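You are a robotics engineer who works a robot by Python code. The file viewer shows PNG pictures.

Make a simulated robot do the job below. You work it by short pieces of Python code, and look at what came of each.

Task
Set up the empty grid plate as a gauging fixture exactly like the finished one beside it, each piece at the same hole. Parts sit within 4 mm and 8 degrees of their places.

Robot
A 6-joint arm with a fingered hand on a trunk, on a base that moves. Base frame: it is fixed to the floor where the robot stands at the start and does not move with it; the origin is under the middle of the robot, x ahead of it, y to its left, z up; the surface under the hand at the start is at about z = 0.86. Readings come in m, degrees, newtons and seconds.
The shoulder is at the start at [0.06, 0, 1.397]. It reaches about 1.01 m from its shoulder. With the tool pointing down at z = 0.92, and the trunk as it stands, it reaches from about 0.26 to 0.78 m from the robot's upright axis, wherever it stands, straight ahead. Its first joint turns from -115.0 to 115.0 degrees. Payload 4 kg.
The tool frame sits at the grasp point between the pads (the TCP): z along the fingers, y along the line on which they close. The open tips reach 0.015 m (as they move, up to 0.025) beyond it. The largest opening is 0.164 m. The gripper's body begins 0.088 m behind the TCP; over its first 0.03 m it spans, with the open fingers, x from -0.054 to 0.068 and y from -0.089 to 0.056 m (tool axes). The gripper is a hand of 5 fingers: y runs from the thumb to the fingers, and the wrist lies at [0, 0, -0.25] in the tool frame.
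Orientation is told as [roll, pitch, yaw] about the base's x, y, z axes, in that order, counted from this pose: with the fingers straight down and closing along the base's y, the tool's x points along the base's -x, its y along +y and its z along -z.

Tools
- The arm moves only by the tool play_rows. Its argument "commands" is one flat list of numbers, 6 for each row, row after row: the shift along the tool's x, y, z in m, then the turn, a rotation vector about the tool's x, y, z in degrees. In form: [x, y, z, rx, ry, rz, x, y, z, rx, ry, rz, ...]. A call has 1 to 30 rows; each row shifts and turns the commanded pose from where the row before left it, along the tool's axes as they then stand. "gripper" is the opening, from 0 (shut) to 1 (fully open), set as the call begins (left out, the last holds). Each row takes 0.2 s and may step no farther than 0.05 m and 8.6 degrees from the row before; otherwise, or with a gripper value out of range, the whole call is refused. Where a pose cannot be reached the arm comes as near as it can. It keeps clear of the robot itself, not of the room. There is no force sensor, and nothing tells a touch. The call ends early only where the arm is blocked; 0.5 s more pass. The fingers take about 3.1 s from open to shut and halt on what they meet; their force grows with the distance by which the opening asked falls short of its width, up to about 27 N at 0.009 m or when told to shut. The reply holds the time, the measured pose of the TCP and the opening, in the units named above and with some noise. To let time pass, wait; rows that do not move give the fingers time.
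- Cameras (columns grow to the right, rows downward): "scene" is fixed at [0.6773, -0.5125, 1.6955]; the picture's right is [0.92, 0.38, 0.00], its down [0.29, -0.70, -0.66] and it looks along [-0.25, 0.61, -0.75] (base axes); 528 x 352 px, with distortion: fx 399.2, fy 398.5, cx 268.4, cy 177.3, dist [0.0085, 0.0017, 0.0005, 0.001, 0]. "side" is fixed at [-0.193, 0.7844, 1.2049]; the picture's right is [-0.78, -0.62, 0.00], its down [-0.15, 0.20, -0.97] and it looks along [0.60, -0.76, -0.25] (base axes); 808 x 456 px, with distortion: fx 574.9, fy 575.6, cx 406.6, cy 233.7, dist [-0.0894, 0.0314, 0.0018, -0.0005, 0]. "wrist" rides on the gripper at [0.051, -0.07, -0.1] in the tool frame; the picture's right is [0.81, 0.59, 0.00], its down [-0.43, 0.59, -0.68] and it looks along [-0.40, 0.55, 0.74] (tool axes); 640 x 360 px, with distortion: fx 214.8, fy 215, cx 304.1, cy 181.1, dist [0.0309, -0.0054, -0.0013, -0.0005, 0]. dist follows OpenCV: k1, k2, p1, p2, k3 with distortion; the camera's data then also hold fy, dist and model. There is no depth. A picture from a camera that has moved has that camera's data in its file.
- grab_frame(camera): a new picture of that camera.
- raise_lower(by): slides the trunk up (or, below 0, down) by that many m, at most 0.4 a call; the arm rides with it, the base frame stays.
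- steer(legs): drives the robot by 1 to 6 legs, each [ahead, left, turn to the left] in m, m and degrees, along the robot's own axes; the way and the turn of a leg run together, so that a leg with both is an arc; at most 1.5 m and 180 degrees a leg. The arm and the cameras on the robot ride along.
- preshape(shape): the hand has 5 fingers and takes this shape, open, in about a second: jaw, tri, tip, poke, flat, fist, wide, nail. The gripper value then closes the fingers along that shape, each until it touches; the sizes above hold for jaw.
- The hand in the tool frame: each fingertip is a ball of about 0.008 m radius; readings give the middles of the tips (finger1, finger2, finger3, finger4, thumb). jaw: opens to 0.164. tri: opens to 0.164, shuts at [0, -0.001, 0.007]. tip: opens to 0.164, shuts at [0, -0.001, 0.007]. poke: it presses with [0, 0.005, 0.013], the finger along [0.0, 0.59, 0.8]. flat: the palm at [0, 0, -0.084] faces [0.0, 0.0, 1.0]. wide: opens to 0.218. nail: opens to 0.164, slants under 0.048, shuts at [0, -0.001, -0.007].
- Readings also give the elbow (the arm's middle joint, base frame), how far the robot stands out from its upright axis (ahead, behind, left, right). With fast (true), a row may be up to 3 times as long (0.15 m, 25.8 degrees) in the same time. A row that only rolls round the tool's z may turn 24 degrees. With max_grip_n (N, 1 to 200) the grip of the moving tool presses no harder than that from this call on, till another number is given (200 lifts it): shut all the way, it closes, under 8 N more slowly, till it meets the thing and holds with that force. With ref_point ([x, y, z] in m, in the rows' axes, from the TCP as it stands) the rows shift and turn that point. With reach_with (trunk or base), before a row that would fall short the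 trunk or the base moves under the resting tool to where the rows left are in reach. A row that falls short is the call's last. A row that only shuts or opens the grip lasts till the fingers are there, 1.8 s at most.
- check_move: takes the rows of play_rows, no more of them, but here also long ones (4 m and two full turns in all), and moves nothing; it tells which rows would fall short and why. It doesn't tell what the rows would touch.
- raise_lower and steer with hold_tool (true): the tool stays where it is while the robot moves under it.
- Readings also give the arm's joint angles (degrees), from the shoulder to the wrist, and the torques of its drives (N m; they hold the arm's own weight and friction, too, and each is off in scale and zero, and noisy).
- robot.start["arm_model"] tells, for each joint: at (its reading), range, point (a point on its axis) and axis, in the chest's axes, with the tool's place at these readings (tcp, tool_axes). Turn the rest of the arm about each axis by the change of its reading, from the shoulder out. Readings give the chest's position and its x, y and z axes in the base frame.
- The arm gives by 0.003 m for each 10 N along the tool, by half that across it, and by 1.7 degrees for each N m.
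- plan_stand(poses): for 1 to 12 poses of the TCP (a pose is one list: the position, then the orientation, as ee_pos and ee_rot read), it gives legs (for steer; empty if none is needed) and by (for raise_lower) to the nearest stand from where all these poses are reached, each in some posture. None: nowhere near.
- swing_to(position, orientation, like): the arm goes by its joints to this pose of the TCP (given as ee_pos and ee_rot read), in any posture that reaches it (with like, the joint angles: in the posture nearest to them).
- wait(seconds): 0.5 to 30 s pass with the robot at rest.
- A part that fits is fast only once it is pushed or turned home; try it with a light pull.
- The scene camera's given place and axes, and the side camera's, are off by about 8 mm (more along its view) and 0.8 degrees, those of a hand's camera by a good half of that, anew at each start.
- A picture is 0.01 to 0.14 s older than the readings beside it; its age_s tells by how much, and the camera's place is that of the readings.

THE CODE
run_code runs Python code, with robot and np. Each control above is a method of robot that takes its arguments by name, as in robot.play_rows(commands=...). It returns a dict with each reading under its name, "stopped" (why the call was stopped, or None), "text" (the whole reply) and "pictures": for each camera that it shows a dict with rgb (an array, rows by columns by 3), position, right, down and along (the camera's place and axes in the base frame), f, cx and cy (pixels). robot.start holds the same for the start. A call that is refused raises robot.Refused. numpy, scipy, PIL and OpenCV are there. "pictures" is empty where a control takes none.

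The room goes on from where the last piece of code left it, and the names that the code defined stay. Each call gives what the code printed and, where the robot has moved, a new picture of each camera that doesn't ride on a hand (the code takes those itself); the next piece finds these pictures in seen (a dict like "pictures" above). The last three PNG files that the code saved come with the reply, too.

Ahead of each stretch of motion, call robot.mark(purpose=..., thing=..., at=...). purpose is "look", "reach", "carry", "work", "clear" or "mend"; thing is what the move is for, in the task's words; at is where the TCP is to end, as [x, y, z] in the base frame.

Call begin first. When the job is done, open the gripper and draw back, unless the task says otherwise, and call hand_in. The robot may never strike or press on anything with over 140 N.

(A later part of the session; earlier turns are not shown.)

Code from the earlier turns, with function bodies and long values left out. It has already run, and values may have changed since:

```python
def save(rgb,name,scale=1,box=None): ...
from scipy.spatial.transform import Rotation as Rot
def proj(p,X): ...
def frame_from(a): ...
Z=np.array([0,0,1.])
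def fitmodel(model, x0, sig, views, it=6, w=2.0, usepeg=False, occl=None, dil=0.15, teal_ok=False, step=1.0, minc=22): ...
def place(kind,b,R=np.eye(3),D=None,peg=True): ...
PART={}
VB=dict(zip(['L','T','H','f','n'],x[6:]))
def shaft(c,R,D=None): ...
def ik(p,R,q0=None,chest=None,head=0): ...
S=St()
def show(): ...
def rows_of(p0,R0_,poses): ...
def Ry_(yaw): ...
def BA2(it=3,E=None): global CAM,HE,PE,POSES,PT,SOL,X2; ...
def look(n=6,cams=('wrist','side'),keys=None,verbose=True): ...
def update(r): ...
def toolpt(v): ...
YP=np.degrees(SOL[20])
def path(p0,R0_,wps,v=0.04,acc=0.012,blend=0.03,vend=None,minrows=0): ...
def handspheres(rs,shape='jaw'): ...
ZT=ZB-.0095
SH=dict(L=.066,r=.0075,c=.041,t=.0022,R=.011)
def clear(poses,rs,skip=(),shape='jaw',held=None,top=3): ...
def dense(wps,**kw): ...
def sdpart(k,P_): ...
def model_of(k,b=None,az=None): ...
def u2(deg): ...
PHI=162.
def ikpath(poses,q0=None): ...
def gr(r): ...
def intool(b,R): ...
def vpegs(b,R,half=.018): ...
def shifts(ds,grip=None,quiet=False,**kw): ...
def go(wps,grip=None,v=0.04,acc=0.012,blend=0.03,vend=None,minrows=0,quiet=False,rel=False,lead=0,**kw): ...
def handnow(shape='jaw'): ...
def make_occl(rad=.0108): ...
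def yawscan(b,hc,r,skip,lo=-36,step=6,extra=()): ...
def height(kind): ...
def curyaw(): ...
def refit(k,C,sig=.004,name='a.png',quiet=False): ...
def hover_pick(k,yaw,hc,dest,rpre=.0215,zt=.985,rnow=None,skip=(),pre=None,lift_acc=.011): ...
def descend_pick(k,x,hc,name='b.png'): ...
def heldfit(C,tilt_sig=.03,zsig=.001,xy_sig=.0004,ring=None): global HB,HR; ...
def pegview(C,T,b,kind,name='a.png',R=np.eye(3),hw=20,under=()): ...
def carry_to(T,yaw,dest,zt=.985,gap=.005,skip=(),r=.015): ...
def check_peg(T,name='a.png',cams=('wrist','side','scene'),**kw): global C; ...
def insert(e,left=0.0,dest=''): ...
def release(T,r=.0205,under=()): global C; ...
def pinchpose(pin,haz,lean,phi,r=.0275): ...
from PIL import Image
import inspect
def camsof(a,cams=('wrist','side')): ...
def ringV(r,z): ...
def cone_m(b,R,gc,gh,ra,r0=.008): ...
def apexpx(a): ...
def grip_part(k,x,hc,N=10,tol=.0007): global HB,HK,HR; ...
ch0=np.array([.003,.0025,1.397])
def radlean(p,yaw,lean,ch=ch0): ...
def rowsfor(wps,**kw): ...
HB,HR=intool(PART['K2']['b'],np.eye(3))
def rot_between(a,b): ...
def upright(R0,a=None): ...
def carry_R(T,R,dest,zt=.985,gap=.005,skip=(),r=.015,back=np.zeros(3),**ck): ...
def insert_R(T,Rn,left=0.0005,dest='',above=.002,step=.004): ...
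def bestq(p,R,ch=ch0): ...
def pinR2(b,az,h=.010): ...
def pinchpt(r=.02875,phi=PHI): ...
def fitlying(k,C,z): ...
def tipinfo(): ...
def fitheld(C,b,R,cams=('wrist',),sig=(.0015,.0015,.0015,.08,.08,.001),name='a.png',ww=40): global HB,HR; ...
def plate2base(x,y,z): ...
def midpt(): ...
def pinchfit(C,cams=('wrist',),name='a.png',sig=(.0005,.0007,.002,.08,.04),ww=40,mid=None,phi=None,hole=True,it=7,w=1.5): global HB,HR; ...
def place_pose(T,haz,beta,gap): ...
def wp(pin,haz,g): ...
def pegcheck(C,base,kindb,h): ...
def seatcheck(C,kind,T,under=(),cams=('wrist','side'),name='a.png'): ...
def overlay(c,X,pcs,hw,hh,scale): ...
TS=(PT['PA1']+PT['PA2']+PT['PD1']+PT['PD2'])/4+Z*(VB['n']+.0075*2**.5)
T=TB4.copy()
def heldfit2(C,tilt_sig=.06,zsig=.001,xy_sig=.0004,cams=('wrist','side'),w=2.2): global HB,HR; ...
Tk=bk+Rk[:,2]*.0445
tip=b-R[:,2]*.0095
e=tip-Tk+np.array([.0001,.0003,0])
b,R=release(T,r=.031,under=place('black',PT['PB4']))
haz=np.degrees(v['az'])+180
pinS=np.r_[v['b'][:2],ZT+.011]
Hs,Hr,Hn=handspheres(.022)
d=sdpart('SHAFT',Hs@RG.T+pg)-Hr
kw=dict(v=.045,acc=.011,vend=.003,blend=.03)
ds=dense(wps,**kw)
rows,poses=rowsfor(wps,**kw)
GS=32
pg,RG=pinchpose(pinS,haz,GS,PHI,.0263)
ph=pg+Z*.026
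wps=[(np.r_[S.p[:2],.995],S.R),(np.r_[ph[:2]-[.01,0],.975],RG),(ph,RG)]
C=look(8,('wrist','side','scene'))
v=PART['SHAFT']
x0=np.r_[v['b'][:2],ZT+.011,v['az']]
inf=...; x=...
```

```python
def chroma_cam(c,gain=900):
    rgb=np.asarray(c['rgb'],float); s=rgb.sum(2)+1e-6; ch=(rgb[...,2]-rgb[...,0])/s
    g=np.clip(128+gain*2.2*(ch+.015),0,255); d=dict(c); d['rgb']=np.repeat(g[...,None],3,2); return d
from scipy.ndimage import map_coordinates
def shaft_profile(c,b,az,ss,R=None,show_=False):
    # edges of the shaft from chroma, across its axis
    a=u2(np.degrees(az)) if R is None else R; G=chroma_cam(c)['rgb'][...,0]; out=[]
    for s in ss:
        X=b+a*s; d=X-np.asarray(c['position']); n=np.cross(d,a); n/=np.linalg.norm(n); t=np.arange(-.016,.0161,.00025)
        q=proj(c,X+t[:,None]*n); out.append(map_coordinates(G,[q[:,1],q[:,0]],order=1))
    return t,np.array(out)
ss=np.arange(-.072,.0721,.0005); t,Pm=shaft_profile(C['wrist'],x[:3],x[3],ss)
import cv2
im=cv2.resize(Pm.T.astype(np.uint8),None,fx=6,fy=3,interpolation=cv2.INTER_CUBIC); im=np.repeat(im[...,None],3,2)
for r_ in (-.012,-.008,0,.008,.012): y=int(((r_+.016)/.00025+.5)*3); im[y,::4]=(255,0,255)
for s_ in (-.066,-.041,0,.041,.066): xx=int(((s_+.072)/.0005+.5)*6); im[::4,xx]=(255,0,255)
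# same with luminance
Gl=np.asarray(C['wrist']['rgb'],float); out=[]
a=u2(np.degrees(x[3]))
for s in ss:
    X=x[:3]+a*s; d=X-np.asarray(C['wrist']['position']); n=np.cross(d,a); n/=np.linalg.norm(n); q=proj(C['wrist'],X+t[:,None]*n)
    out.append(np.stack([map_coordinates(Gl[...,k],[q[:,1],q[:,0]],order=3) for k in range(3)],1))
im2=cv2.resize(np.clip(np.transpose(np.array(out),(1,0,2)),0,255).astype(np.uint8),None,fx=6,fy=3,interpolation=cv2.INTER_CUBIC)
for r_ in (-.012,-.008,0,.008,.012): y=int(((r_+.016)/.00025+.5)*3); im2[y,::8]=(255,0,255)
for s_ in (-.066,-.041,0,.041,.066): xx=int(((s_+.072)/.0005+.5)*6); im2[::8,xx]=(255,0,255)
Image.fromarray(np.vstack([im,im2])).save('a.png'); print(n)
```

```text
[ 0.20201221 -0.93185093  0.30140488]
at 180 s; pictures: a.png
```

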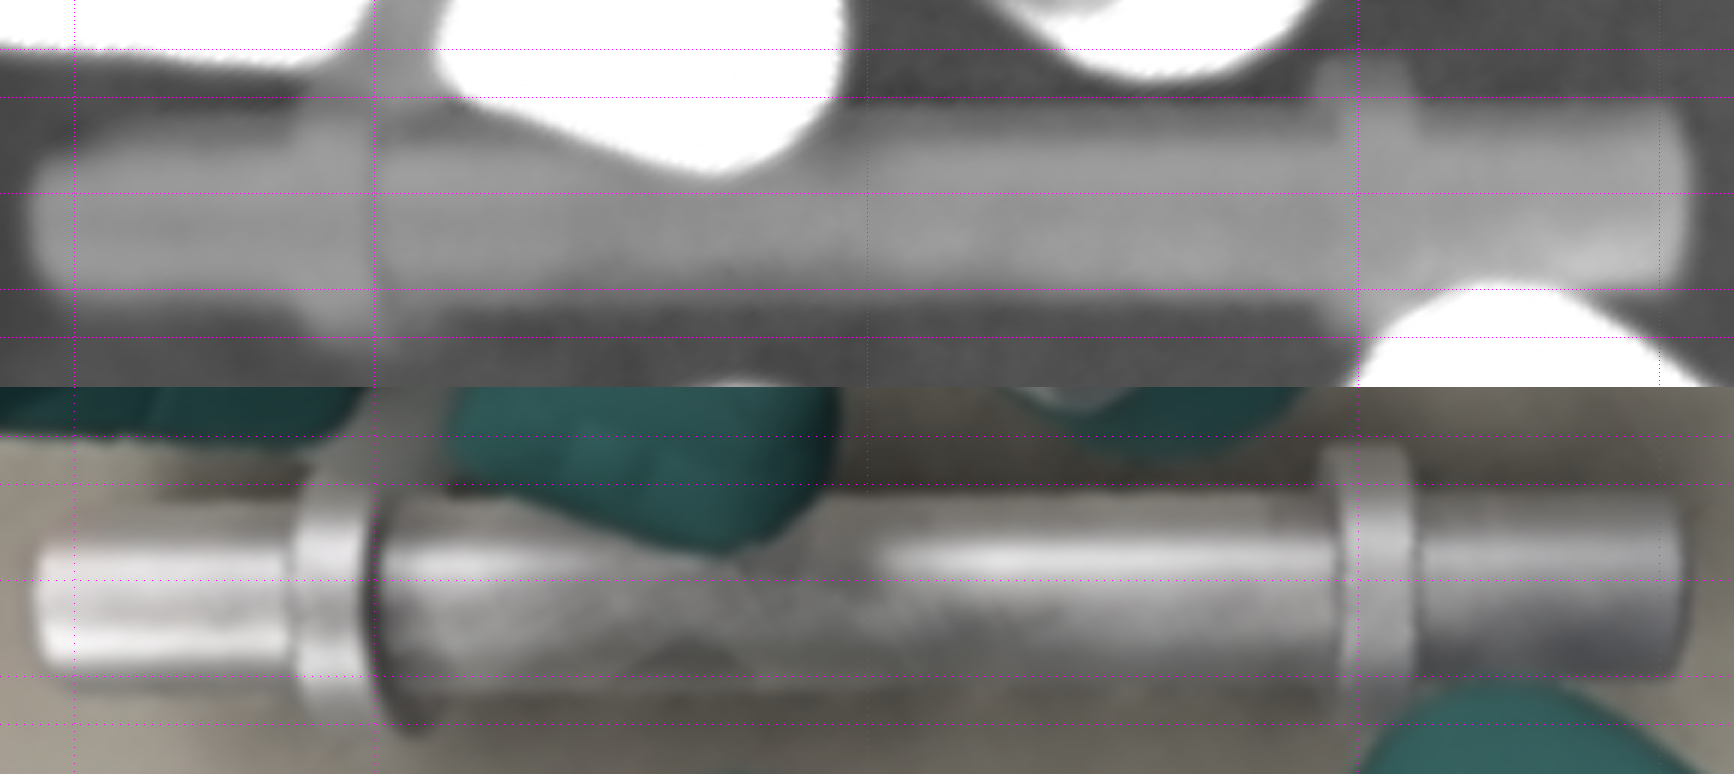

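```python
SH.update(L=.0667,r=.008,c=.0405,t=.003,R=.012)
a=u2(np.degrees(x[3])); lat=np.cross(Z,a)
azS=x[3]+ (1.45-.5)/115/.954
bS=np.r_[x[:2],ZT+.012]-lat*.00073+a*.0004
PART['SHAFT'].update(b=bS,az=azS)
Image.fromarray(overlay(C['wrist'],bS,model_of('SHAFT',bS,azS),130,90,4)).save('b.png')
haz=np.degrees(azS)+180
pg,RG=pinchpose(bS-Z*.0003,haz,GS,PHI,.0272)
print(clear([(pg,RG)],.031,top=3))
go([(pg,RG)],v=.009,acc=.004,rel=True)
C=look(8,('wrist','side','scene'))
def unroll(c,b,a,name='a.png'):
    Gl=np.asarray(c['rgb'],float); out=[]; t=np.arange(-.020,.0201,.00025); ss=np.arange(-.072,.0721,.0005)
    for s in ss:
        X=b+a*s; d=X-np.asarray(c['position']); n=np.cross(d,a); n/=np.linalg.norm(n); q=proj(c,X+t[:,None]*n)
        out.append(np.stack([map_coordinates(Gl[...,k],[q[:,1],q[:,0]],order=3) for k in range(3)],1))
    im2=cv2.resize(np.clip(np.transpose(np.array(out),(1,0,2)),0,255).astype(np.uint8),None,fx=6,fy=3,interpolation=cv2.INTER_CUBIC)
    for r_ in (-.012,-.008,0,.008,.012): y=int(((r_+.020)/.00025+.5)*3); im2[y,::8]=(255,0,255)
    for s_ in (-.0667,-.0435,-.0375,0,.0375,.0435,.0667): xx=int(((s_+.072)/.0005+.5)*6); im2[::8,xx]=(255,0,255)
    print('n',n.round(2)); return im2
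Image.fromarray(unroll(C['wrist'],bS,u2(np.degrees(azS)))).save('a.png')
d=pinchpt(.0272)-bS; a=u2(np.degrees(azS)); print('pinch error along,across,up',d@a*1000,d@np.cross(Z,a)*1000,d[2]*1000)
```

```text
[(0.1, 'bench', 'f3.2', 0), (1.6, 'SHAFT', 'f4.2', 0), (24.7, 'bench2', 'f3.2', 0)]
t 181.5 stopped None | p [ 0.8313 -0.1006  0.8907] rpy [-11.09  30.35 171.4 ] | ee [0.8313, -0.0997, 0.8898] [-11.1, 30.3, 171.4] | cmd-p [ 3.   1.4 -0.1] gap 0.0449
   tips r [29.9 31.3 30.3 31.2 31.1] z [7.5 6.7 6.8 6.6 7.4] q [11.5, 86.5, 0.0, 51.9, 47.8, 17.1, 40.9] tq [0.4, -36.84, -0.2, -9.91, -0.15, -0.32, 0.04] chest [0.0039, -0.0002, 1.3973]
holes 0 / 0 corr [0. 0. 0. 0. 0. 0.] sd [0.6 0.6 0.6] -> p [ 0.8313 -0.1006  0.8907] [-11.09  30.35 171.4 ] cmd-p [ 3.   1.4 -0.1]
n [ 0.21 -0.91  0.36]
pinch error along,across,up 0.35185703136363217 0.6236218454245684 0.14684093076555715
at 182 s; pictures: scene, side, b.png, a.png
```

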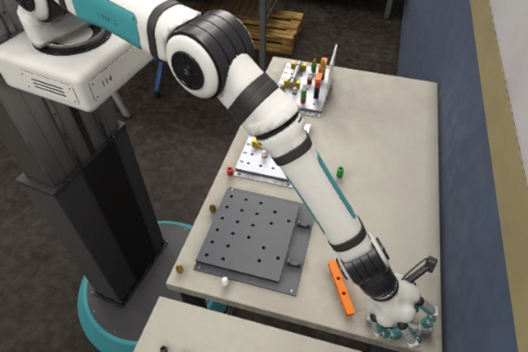

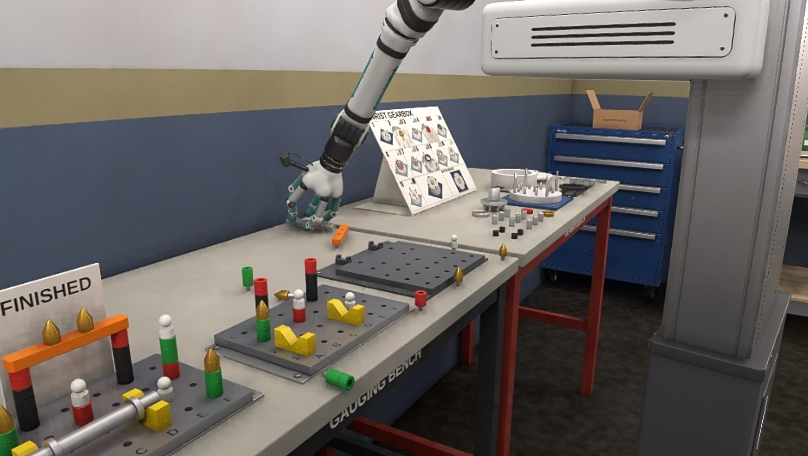

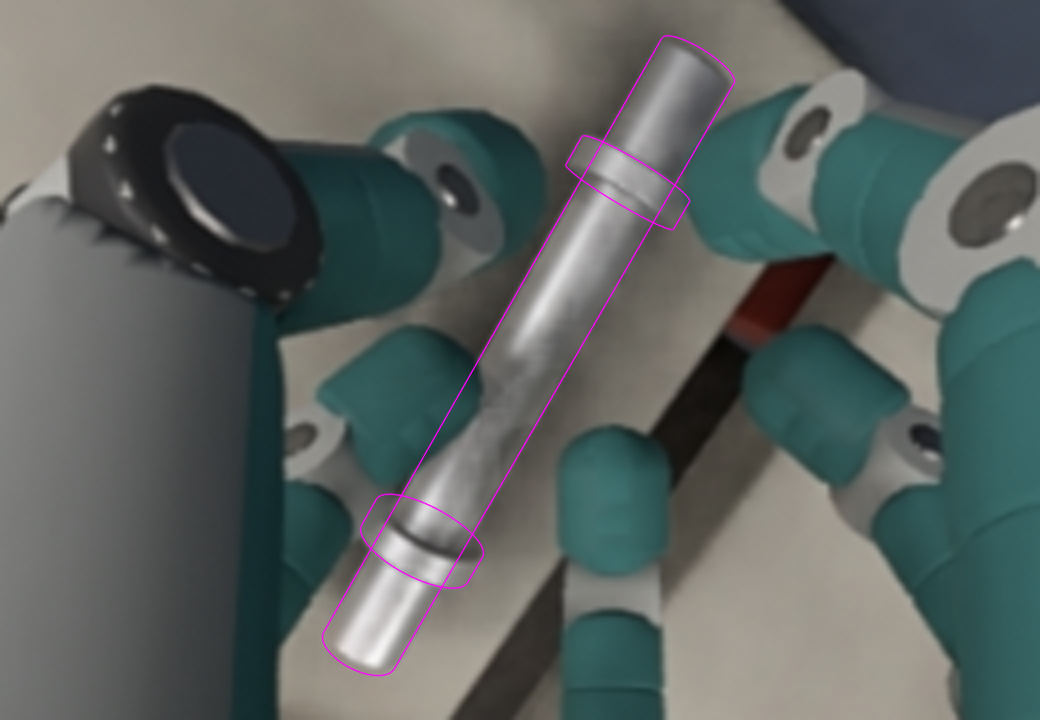

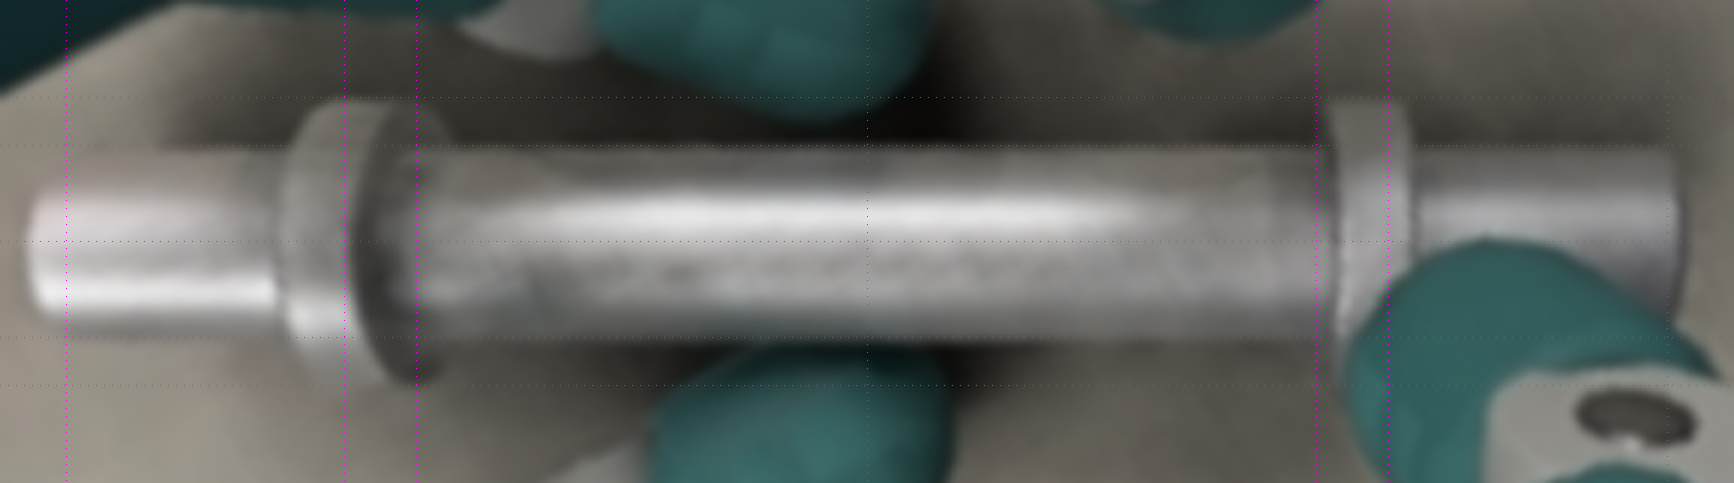

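```python
shifts([-np.cross(Z,a)*.0006-Z*.0003,np.zeros(3),np.zeros(3),np.zeros(3),np.zeros(3)],grip=gr(.0228),max_grip_n=18); tipinfo()
C=look(8,('wrist','side','scene'))
Image.fromarray(unroll(C['wrist'],bS,u2(np.degrees(azS)))).save('a.png')
d=toolpt(midpt())-bS; print('pinch mid along,across,up',d@a*1000,d@np.cross(Z,a)*1000,d[2]*1000)
```

```text
t 183.8 stopped None | p [ 0.8311 -0.1008  0.8901] rpy [-11.12  30.33 171.35] | ee [0.8314, -0.1005, 0.8898] [-11.1, 30.3, 171.4] | cmd-p [3.3 1.  0.2] gap 0.0297
   tips r [22.5 22.6 27.9 23.5 23.6] z [6.  6.8 8.8 7.1 7.8] q [11.5, 86.6, 0.0, 51.6, 47.8, 17.1, 40.9] tq [-0.45, -36.34, 0.06, -10.16, -0.04, -0.19, 0.04] chest [0.0039, -0.0002, 1.3972]
r [22.5 22.6 27.9 23.5 23.6] daz [-0. -1.  3.  1. -1.] sep34 29.7 mid [-19.8   7.    8. ]
holes 0 / 0 corr [0. 0. 0. 0. 0. 0.] sd [0.6 0.6 0.6] -> p [ 0.8311 -0.1008  0.8901] [-11.12  30.33 171.35] cmd-p [3.3 1.  0.2]
n [ 0.21 -0.91  0.36]
pinch mid along,across,up 1.5725648236506484 -0.06625455584709698 -1.0384465169746004
at 184 s; pictures: scene, side, a.png
```

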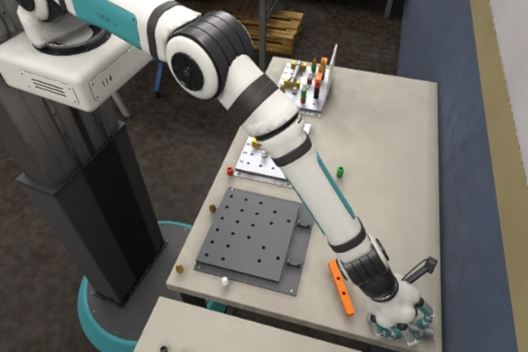

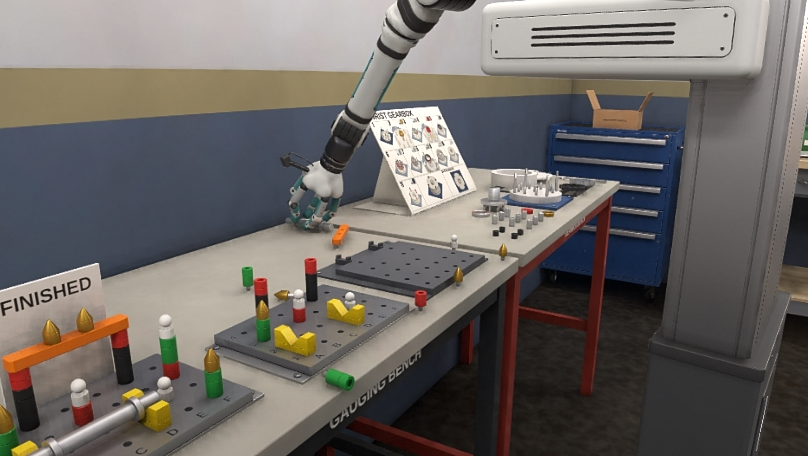

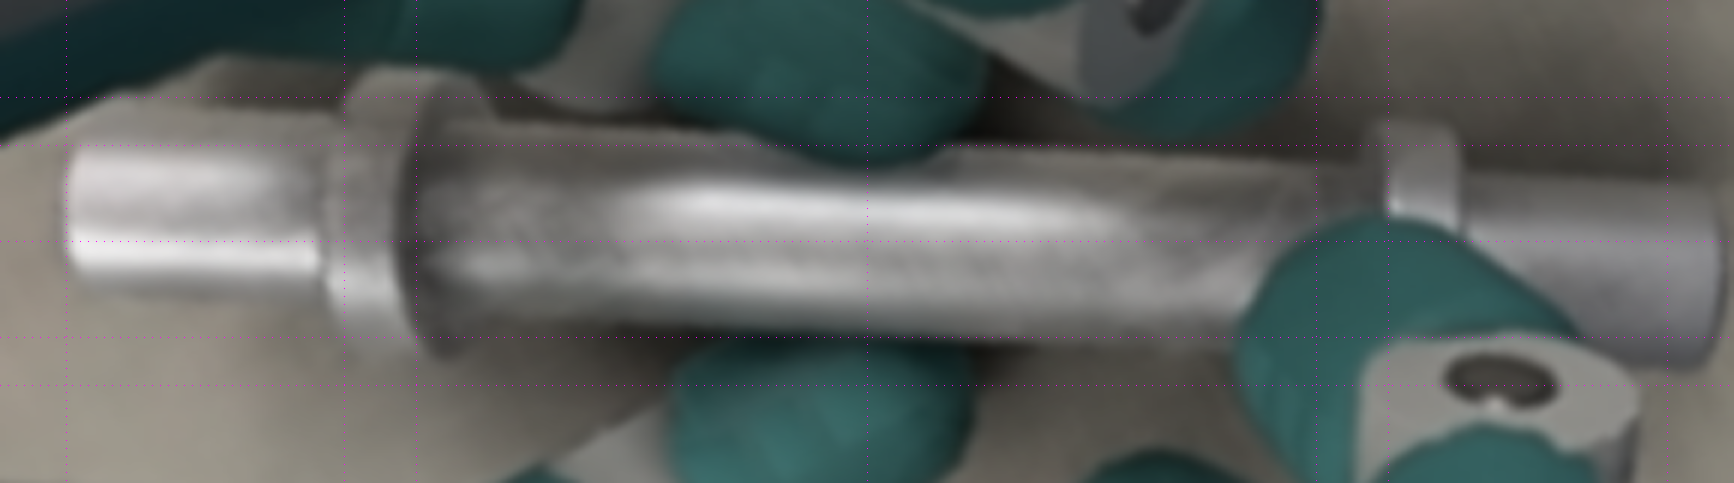

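```python
robot.mark(purpose='carry',thing='shaft to the V-blocks',at=[float(a_) for a_ in TS])
shifts([np.zeros(3),Z*.002,Z*.004,Z*.007-a*.002,Z*.007-a*.003,Z*.003-a*.002]); tipinfo()
C=look(8,('wrist','side','scene'))
HK='SHAFT'
def shaftfit(C,b0,a0,cams=('wrist',),sig=(.002,.001,.001,.04,.04),name='b.png',w=2.5):
    global HB,HR
    e=np.cross(Z,a0); e/=np.linalg.norm(e); f=np.cross(a0,e)
    def pose(x):
        a=a0+e*x[3]+f*x[4]; a/=np.linalg.norm(a); return b0+a0*x[0]+e*x[1]+f*x[2],np.array(frame_from(a)).T
    x,inf=fitmodel(lambda x:shaft(*pose(x)),np.zeros(5),np.array(sig),[C[c] for c in cams],w=w,it=8,step=.8,teal_ok=True,occl=make_occl(),minc=14)
    b,R=pose(x); HB,HR=intool(b,R); a=R[:,2]; d=toolpt(midpt())-b
    print('centre',b.round(4),'az %.1f el %.1f'%(np.degrees(np.arctan2(a[1],a[0])),np.degrees(np.arcsin(a[2]))),'pinch along,lat,up',np.round([d@a*1000,d@e*1000,d@f*1000],1),inf['n'],(inf['sd']*1000).round(1))
    return b,R
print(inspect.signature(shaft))
b0=toolpt(midpt())+a*.002; a0=u2(np.degrees(azS)-1.5)
b,R=shaftfit(C,b0,a0)
Image.fromarray(unroll(C['wrist'],b,R[:,2])).save('a.png')
Image.fromarray(np.vstack([overlay(C['side'],b,shaft(b,R),50,20,12),overlay(C['scene'],b,shaft(b,R),50,20,12)])).save('b.png')
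```

```text
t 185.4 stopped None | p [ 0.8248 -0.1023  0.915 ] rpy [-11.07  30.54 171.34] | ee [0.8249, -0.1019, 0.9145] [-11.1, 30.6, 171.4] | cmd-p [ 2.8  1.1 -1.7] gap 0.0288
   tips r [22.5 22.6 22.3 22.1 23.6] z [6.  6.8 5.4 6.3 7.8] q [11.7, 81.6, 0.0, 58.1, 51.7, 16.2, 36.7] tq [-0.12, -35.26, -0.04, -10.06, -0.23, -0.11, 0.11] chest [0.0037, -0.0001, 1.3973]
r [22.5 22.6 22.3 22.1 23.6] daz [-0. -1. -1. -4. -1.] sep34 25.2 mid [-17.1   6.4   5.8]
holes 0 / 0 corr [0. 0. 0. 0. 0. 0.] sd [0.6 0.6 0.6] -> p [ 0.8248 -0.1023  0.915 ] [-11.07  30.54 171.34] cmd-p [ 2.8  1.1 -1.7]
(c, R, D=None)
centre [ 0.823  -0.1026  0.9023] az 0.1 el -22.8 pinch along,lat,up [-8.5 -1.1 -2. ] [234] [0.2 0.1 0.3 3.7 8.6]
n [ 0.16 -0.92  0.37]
at 185 s; pictures: scene, side, a.png, b.png
```

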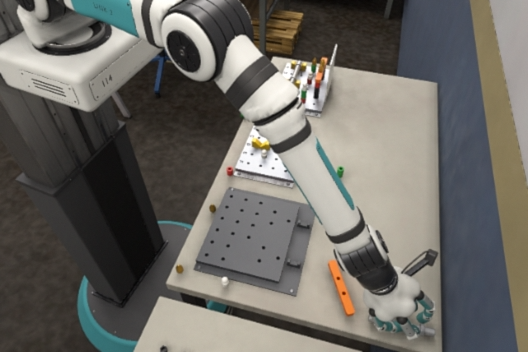

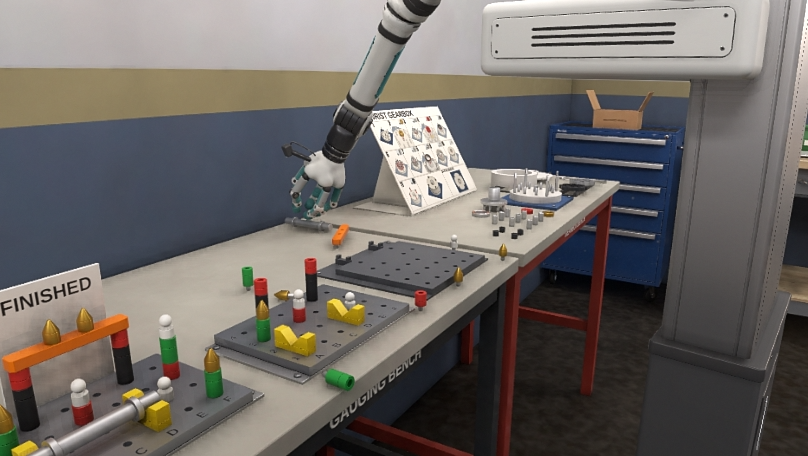

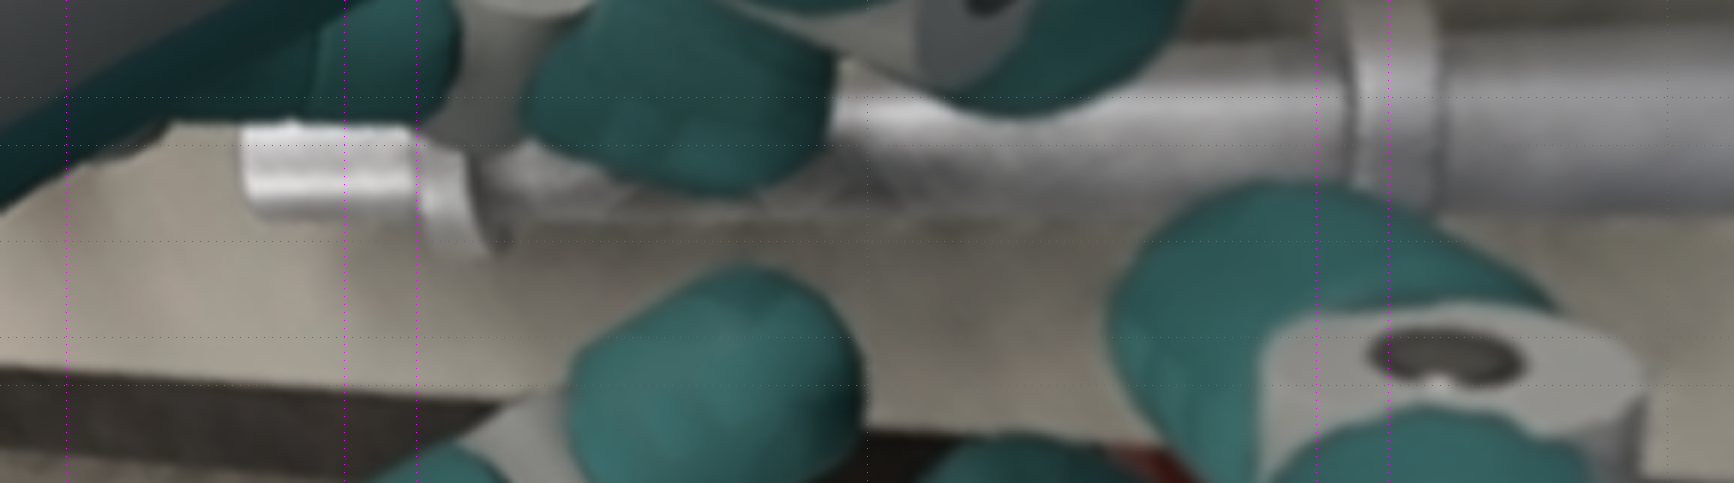

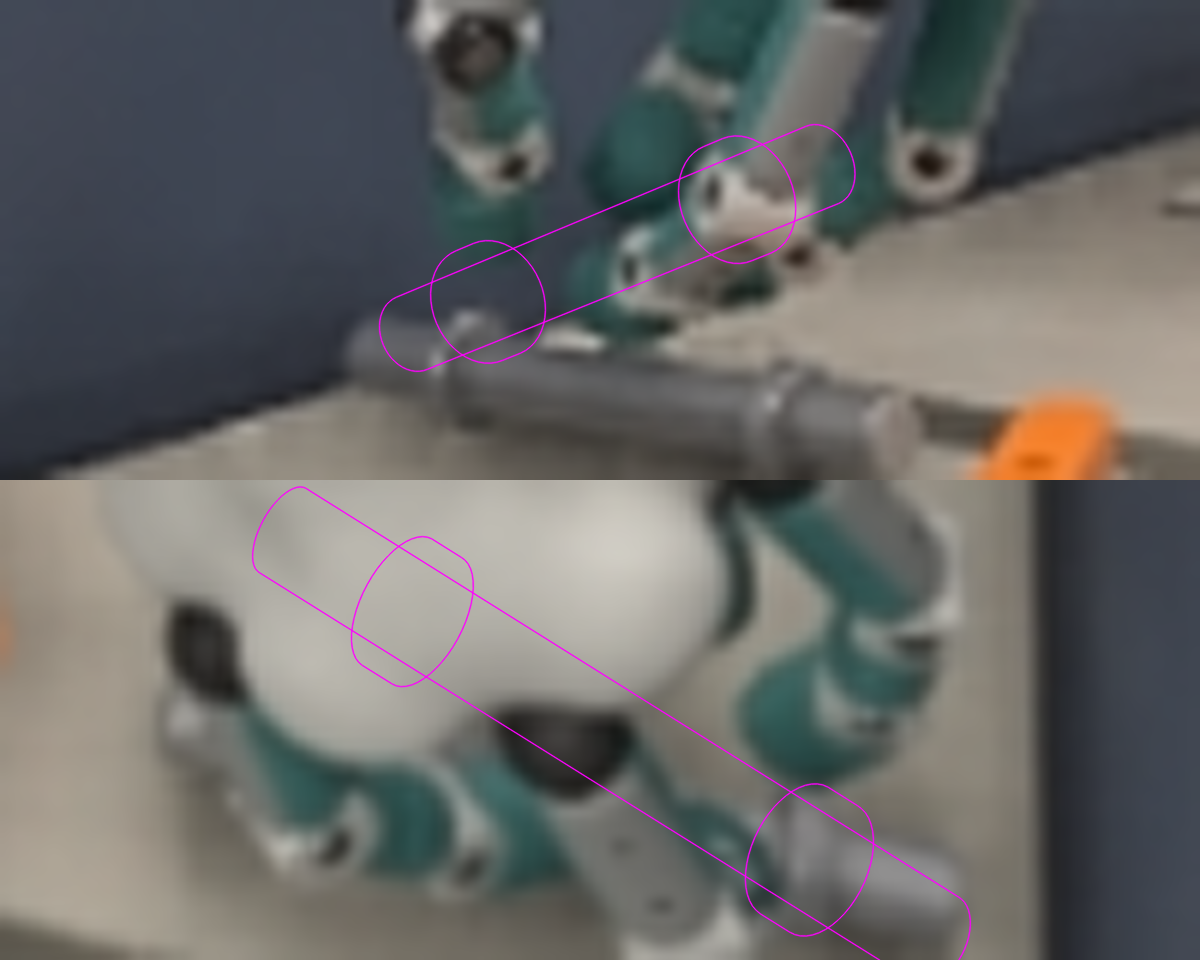

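```python
b0=bS+a*.0035; a0=u2(np.degrees(azS)-2.5)
Image.fromarray(unroll(C['wrist'],b0,a0)).save('a.png')
Image.fromarray(np.vstack([overlay(C['side'],b0,model_of('SHAFT',b0,azS-.044),50,20,12),overlay(C['wrist'],b0,model_of('SHAFT',b0,azS-.044),150,90,4)])).save('b.png')
def shaftgrip(b,az,lean,y0,yawoff=180,dz=0):
    # tool x along the shaft, hand leaning outward along it
    A=u2(np.degrees(az)); R=Rot.from_rotvec(np.cross(A,Z)*np.radians(lean)).as_matrix()@Ry_(np.degrees(az)+yawoff)
    return b+Z*dz-R@np.array([0,y0,.0068]),R
for dz in (-.12,-.17,-.22,-.26):
    o=[]
    for lean in (4,5,6,7,8):
        p,R=shaftgrip(b0,azS-.044,lean,.009); q,er=ik(p,R,q0=np.array([8,70,40,0,60,70.]),chest=ch0+[0,0,dz]); o.append((lean,np.round(q[[1,2,4]]).astype(int).tolist(),round(float(er),1)))
    print(dz,o)
p,R=shaftgrip(b0,azS-.044,6,.009); print(R[:,2],R[:,0],R[:,1])
```

```text
n [ 0.17 -0.93  0.31]
-0.12 [(4, [93, 16, 68], 0.0), (5, [88, 24, 63], 0.0), (6, [86, 29, 59], 0.0), (7, [84, 33, 57], 0.0), (8, [82, 36, 54], 0.0)]
-0.17 [(4, [82, 29, 65], 0.0), (5, [80, 33, 62], 0.0), (6, [78, 36, 60], 0.0), (7, [77, 39, 58], 0.0), (8, [76, 41, 55], 0.0)]
-0.22 [(4, [76, 33, 67], 0.0), (5, [74, 37, 64], 0.0), (6, [73, 39, 62], 0.0), (7, [71, 42, 60], 0.0), (8, [70, 44, 58], 0.0)]
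-0.26 [(4, [72, 35, 69], 0.0), (5, [71, 38, 67], 0.0), (6, [69, 40, 65], 0.0), (7, [68, 43, 63], 0.0), (8, [67, 45, 61], 0.0)]
[ 0.10287427  0.01852256 -0.9945219 ] [0.97878326 0.17623035 0.10452846] [ 0.17720108 -0.98417467 -0.        ]
at 185 s; pictures: a.png, b.png
```

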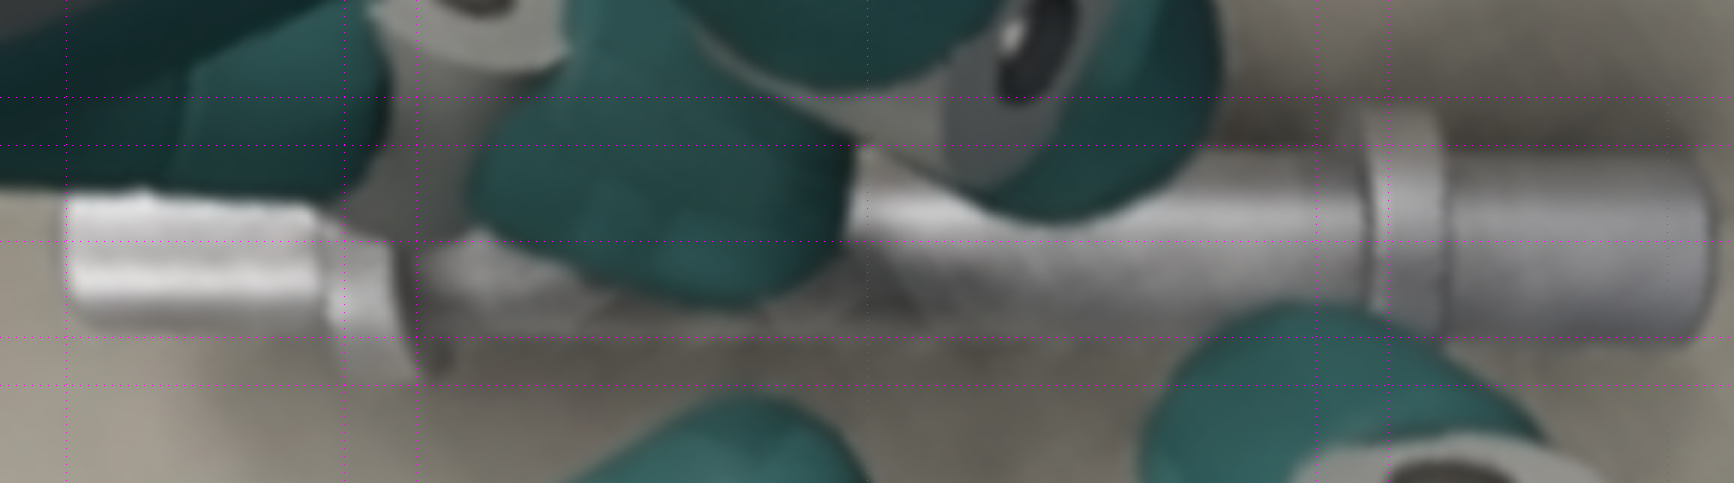

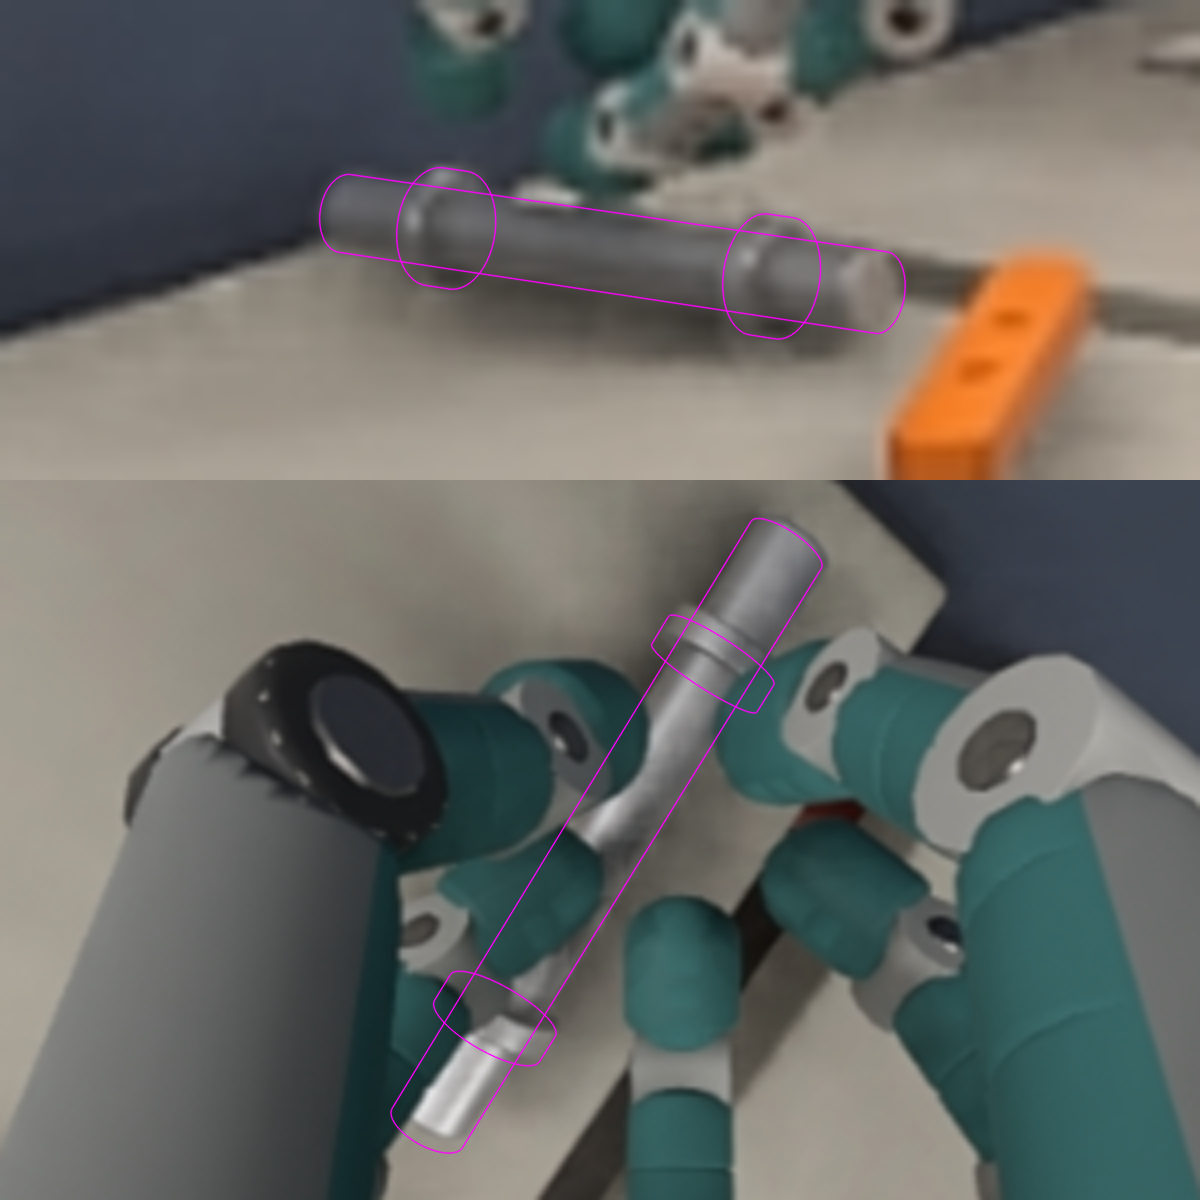

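```python
bS=b0+a0*.003; azS=azS-np.radians(2.8); PART['SHAFT'].update(b=bS,az=azS)
TS=(PT['PA1']+PT['PA2']+PT['PD1']+PT['PD2'])/4+Z*(VB['n']+.008*2**.5)
def byfinger(k,p,R,r):
    Hs,Hr,Hn=handspheres(r); d=sdpart(k,Hs@R.T+p)-Hr; return [round(float(d[[i for i,m in enumerate(Hn) if m.startswith('f%d'%f)]].min()*1000),1) for f in range(1,6)]
for r,y0 in ((.036,.010),(.038,.011),(.040,.012)):
    p,R=shaftgrip(bS,azS,6.5,y0,dz=.0008); print(r,clear([(p,R)],r,top=3),byfinger('SHAFT',p,R,r))
for r in (.033,.030,.0286): print(r,byfinger('SHAFT',*shaftgrip(bS,azS,6.5,.0075,dz=.0008),r))
for yo in (180,0):
  for lean in (0,4):
    for up in (0.0,.003,.006):
        p,R=shaftgrip(TS,np.radians(YP+90),lean,.0072,yawoff=yo,dz=up)
        print(yo,lean,up,[[(c[0],c[1]) for c in clear([(p,R)],rr,skip=['SHAFT'],top=2)] for rr in ([.027,.027,.027,.027,.009],.033)])
```

```text
0.036 [(-0.9, 'bench', 'f4.2', 0), (0.5, 'SHAFT', 'f4.2', 0), (22.1, 'wall', 'f1.0', 0)] [0.8, 2.8, 2.7, 0.5, 29.7]
0.038 [(-1.1, 'bench', 'f4.2', 0), (1.9, 'SHAFT', 'f4.2', 0), (21.0, 'wall', 'f1.0', 0)] [2.1, 3.5, 3.3, 1.9, 32.7]
0.04 [(-1.3, 'bench', 'f4.2', 0), (3.5, 'SHAFT', 'f4.2', 0), (20.0, 'wall', 'f1.0', 0)] [3.7, 4.1, 3.9, 3.5, 35.7]
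0.033 [-1.1, 2.9, 2.7, -2.1, 24.2]
0.03 [-0.2, 0.4, 0.3, -2.1, 21.2]
0.0286 [-0.4, -0.7, -0.8, -1.8, 19.8]
180 0 0.0 [[(0.3, 'V1'), (0.3, 'V2')], [(-3.1, 'V1'), (-3.1, 'V2')]]
180 0 0.003 [[(2.4, 'V1'), (2.4, 'V2')], [(-1.3, 'V1'), (-1.3, 'V2')]]
180 0 0.006 [[(4.7, 'V1'), (4.7, 'V2')], [(1.0, 'V1'), (1.0, 'V2')]]
180 4 0.0 [[(-2.0, 'V2'), (2.7, 'V1')], [(-5.8, 'V2'), (-1.0, 'V1')]]
180 4 0.003 [[(-0.0, 'V2'), (4.9, 'V1')], [(-3.4, 'V2'), (1.2, 'V1')]]
180 4 0.006 [[(2.2, 'V2'), (6.7, 'V1')], [(-1.5, 'V2'), (2.9, 'V1')]]
0 0 0.0 [[(0.3, 'V1'), (0.3, 'V2')], [(-3.1, 'V1'), (-3.1, 'V2')]]
0 0 0.003 [[(2.4, 'V1'), (2.4, 'V2')], [(-1.3, 'V1'), (-1.3, 'V2')]]
0 0 0.006 [[(4.7, 'V1'), (4.7, 'V2')], [(1.0, 'V1'), (1.0, 'V2')]]
0 4 0.0 [[(-2.0, 'V2'), (2.7, 'V1')], [(-5.8, 'V2'), (-1.0, 'V1')]]
0 4 0.003 [[(-0.0, 'V2'), (4.9, 'V1')], [(-3.4, 'V2'), (-0.2, 'W1')]]
0 4 0.006 [[(2.2, 'V2'), (6.7, 'V1')], [(-1.5, 'V2'), (0.3, 'W1')]]
at 185 s; pictures: none, as the robot has not moved
```

```python
for dz in (0,-.09,-.18,-.26): print(dz,np.round(ik(S.p,S.R,q0=np.array([11,80,58,50,16,37.]),chest=ch0+[0,0,dz])[0]))
robot.mark(purpose='mend',thing='shaft: lower the trunk to grip it with an upright hand after the pinch slid off',at=[float(v_) for v_ in S.p])
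p_before=S.p.copy(); R_before=S.R.copy()
r=robot.raise_lower(by=-0.26,hold_tool=True); update(r); show(); print(r['text'])
print((S.p-p_before)*1000, np.degrees(Rot.from_matrix(S.R@R_before.T).as_rotvec()))
```

```text
0 [12. 82. 58. 51. 16. 38.]
-0.09 [12. 69. 68. 45. 18. 43.]
-0.18 [12. 58. 74. 36. 22. 53.]
-0.26 [12. 50. 76. 29. 27. 61.]
t 189.8 stopped None | p [ 0.8242 -0.1026  0.9156] rpy [-11.01  30.36 171.36] | ee [0.8243, -0.1024, 0.9153] [-11.0, 30.3, 171.4] | cmd-p [ 3.4  1.4 -2.3] gap 0.0288
   tips r [22.5 22.6 22.3 22.1 23.6] z [6.  6.8 5.4 6.3 7.8] q [11.7, 50.2, 0.0, 75.9, 29.1, 26.9, 60.9] tq [-0.1, -32.66, 0.14, -11.8, -0.11, -0.55, 0.03] chest [0.0025, -0.0, 1.1388]
clock: 189.8
ee_pos: [0.8243, -0.1024, 0.9153]
ee_rot: [-11.0, 30.3, 171.4]
finger_gap: 0.0288
shape: jaw
fingertips: [[0.0214, -0.0071, 0.006], [0.0136, 0.0181, 0.0068], [-0.0128, 0.0183, 0.0054], [-0.0214, -0.0054, 0.0063], [-0.0003, -0.0236, 0.0078]]
joint angles: [11.7, 50.2, 0.0, 75.9, 29.1, 26.9, 60.9]
joint torques: [-0.1, -32.66, 0.14, -11.8, -0.11, -0.55, 0.03]
elbow: [0.349, -0.0613, 1.3324]
trunk travel left (down, up): [-0.665, 0.325]
robot x, y, heading: [0.0007, 0.0002, 0.0]
stands out: [0.864, 0.308, 0.308, 0.308]
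chest position: [0.0025, -0.0, 1.1388]
chest axes: [[1.0, 0.0, -0.0022], [0.0, 1.0, -0.0004], [0.0022, 0.0004, 1.0]]
[-0.58167405 -0.30611575  0.65127471] [-0.02365228  0.17642419 -0.00908943]
at 190 s; pictures: scene, side
```

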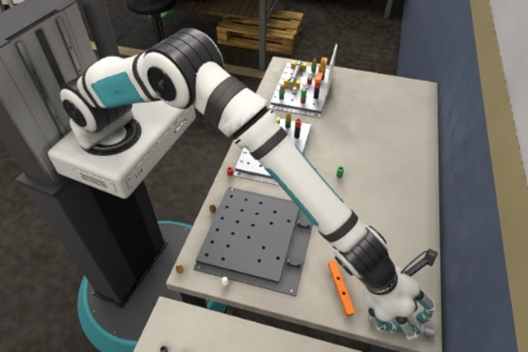

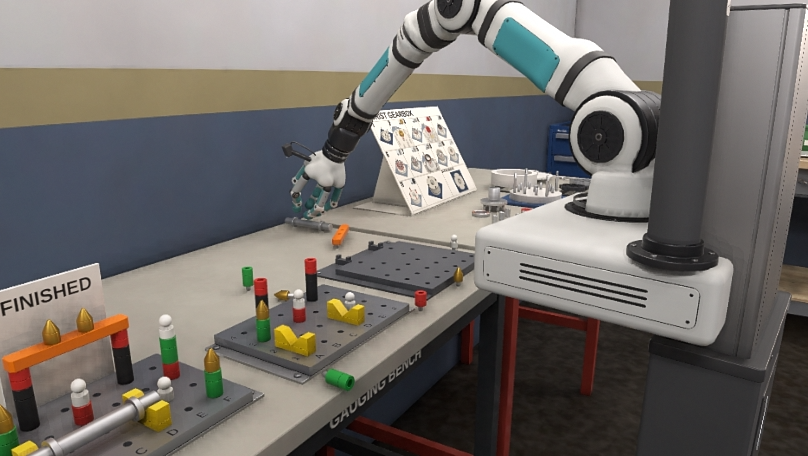

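```python
LS=4.5
pg,RG=shaftgrip(bS+u2(np.degrees(azS))*.001,azS,LS,.011,dz=.0008); ph=pg+Z*.026
wps=[(ph,RG)]; kw=dict(v=.03,acc=.010,vend=.003)
poses=path(S.p,S.R,wps,**kw); ds=dense(wps,**kw)
print(len(poses),[clear([d],.038,top=1)[0][:3] for d in ds[::3]])
rows=rows_of(S.p,S.R,poses+[(pg,RG)]); print(robot.check_move(commands=rows)['text'][:250]); print(np.round(ikpath(poses+[(pg,RG)]))[-2:])
```

```text
8 [(12.4, 'SHAFT', 'f4.2'), (12.4, 'SHAFT', 'f4.2'), (12.2, 'SHAFT', 'f4.2'), (11.4, 'SHAFT', 'f4.2'), (10.8, 'SHAFT', 'f4.2'), (10.7, 'SHAFT', 'f4.2'), (10.8, 'SHAFT', 'f4.2'), (11.1, 'SHAFT', 'f4.2'), (11.3, 'SHAFT', 'f4.2'), (11.5, 'SHAFT', 'f4.2'), (11.6, 'SHAFT', 'f4.2')]
every row is in reach
fingertips at the last pose, as now bent (base frame): [[0.842, -0.081, 0.874], [0.839, -0.107, 0.872], [0.813, -0.112, 0.871], [0.801, -0.089, 0.87], [0.819, -0.069, 0.871]]
[[ 7. 71. 34.  1. 71. 72.  0.]
 [ 7. 73. 34.  1. 69. 72.  0.]]
at 190 s; pictures: scene, side
```

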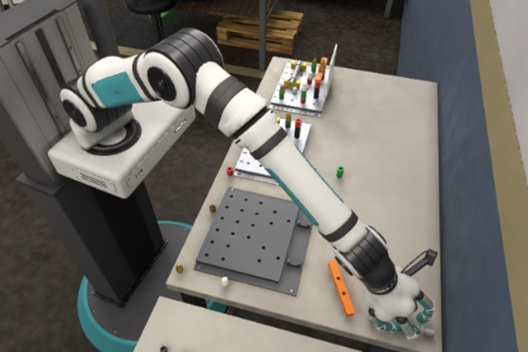

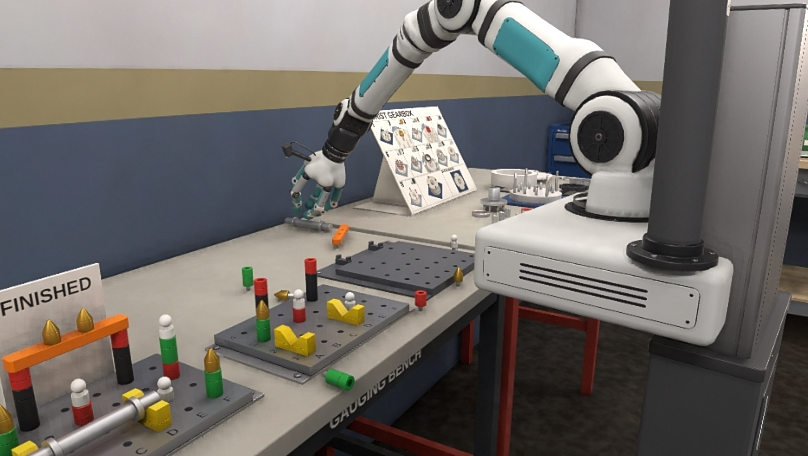

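```python
robot.mark(purpose='reach',thing='shaft for the V-blocks',at=[float(v_) for v_ in pg])
go(wps,grip=gr(.038),rel=True,**kw)
C=look(8,('wrist','side','scene'))
Image.fromarray(unroll(C['wrist'],bS,u2(np.degrees(azS)))).save('a.png')
Image.fromarray(overlay(C['wrist'],bS,model_of('SHAFT',bS,azS),150,90,4)).save('b.png')
```

```text
t 191.6 stopped None | p [ 0.8212 -0.0915  0.9037] rpy [  -0.01    4.45 -169.84] | ee [0.8212, -0.0914, 0.9028] [0.0, 4.5, -169.8] | cmd-p [3.4 0.6 0.6] gap 0.0595
   tips r [36.8 37.9 37.9 38.3 38.7] z [6.  7.3 6.2 5.9 6.3] q [7.3, 70.3, 0.0, 34.5, 1.4, 70.9, 72.1] tq [-0.14, -38.24, 0.0, -12.65, -0.39, 0.08, 0.08] chest [0.003, 0.0002, 1.1388]
holes 1 / 1 corr [-0.1 -0.3  0.7 -0.1  3.   1.2] sd [0.6  0.5  0.82] -> p [ 0.8211 -0.0918  0.9044] [  -0.04    4.28 -169.78] cmd-p [ 3.6  0.9 -0. ]
n [ 0.15 -0.83  0.54]
at 192 s; pictures: scene, side, a.png, b.png
```

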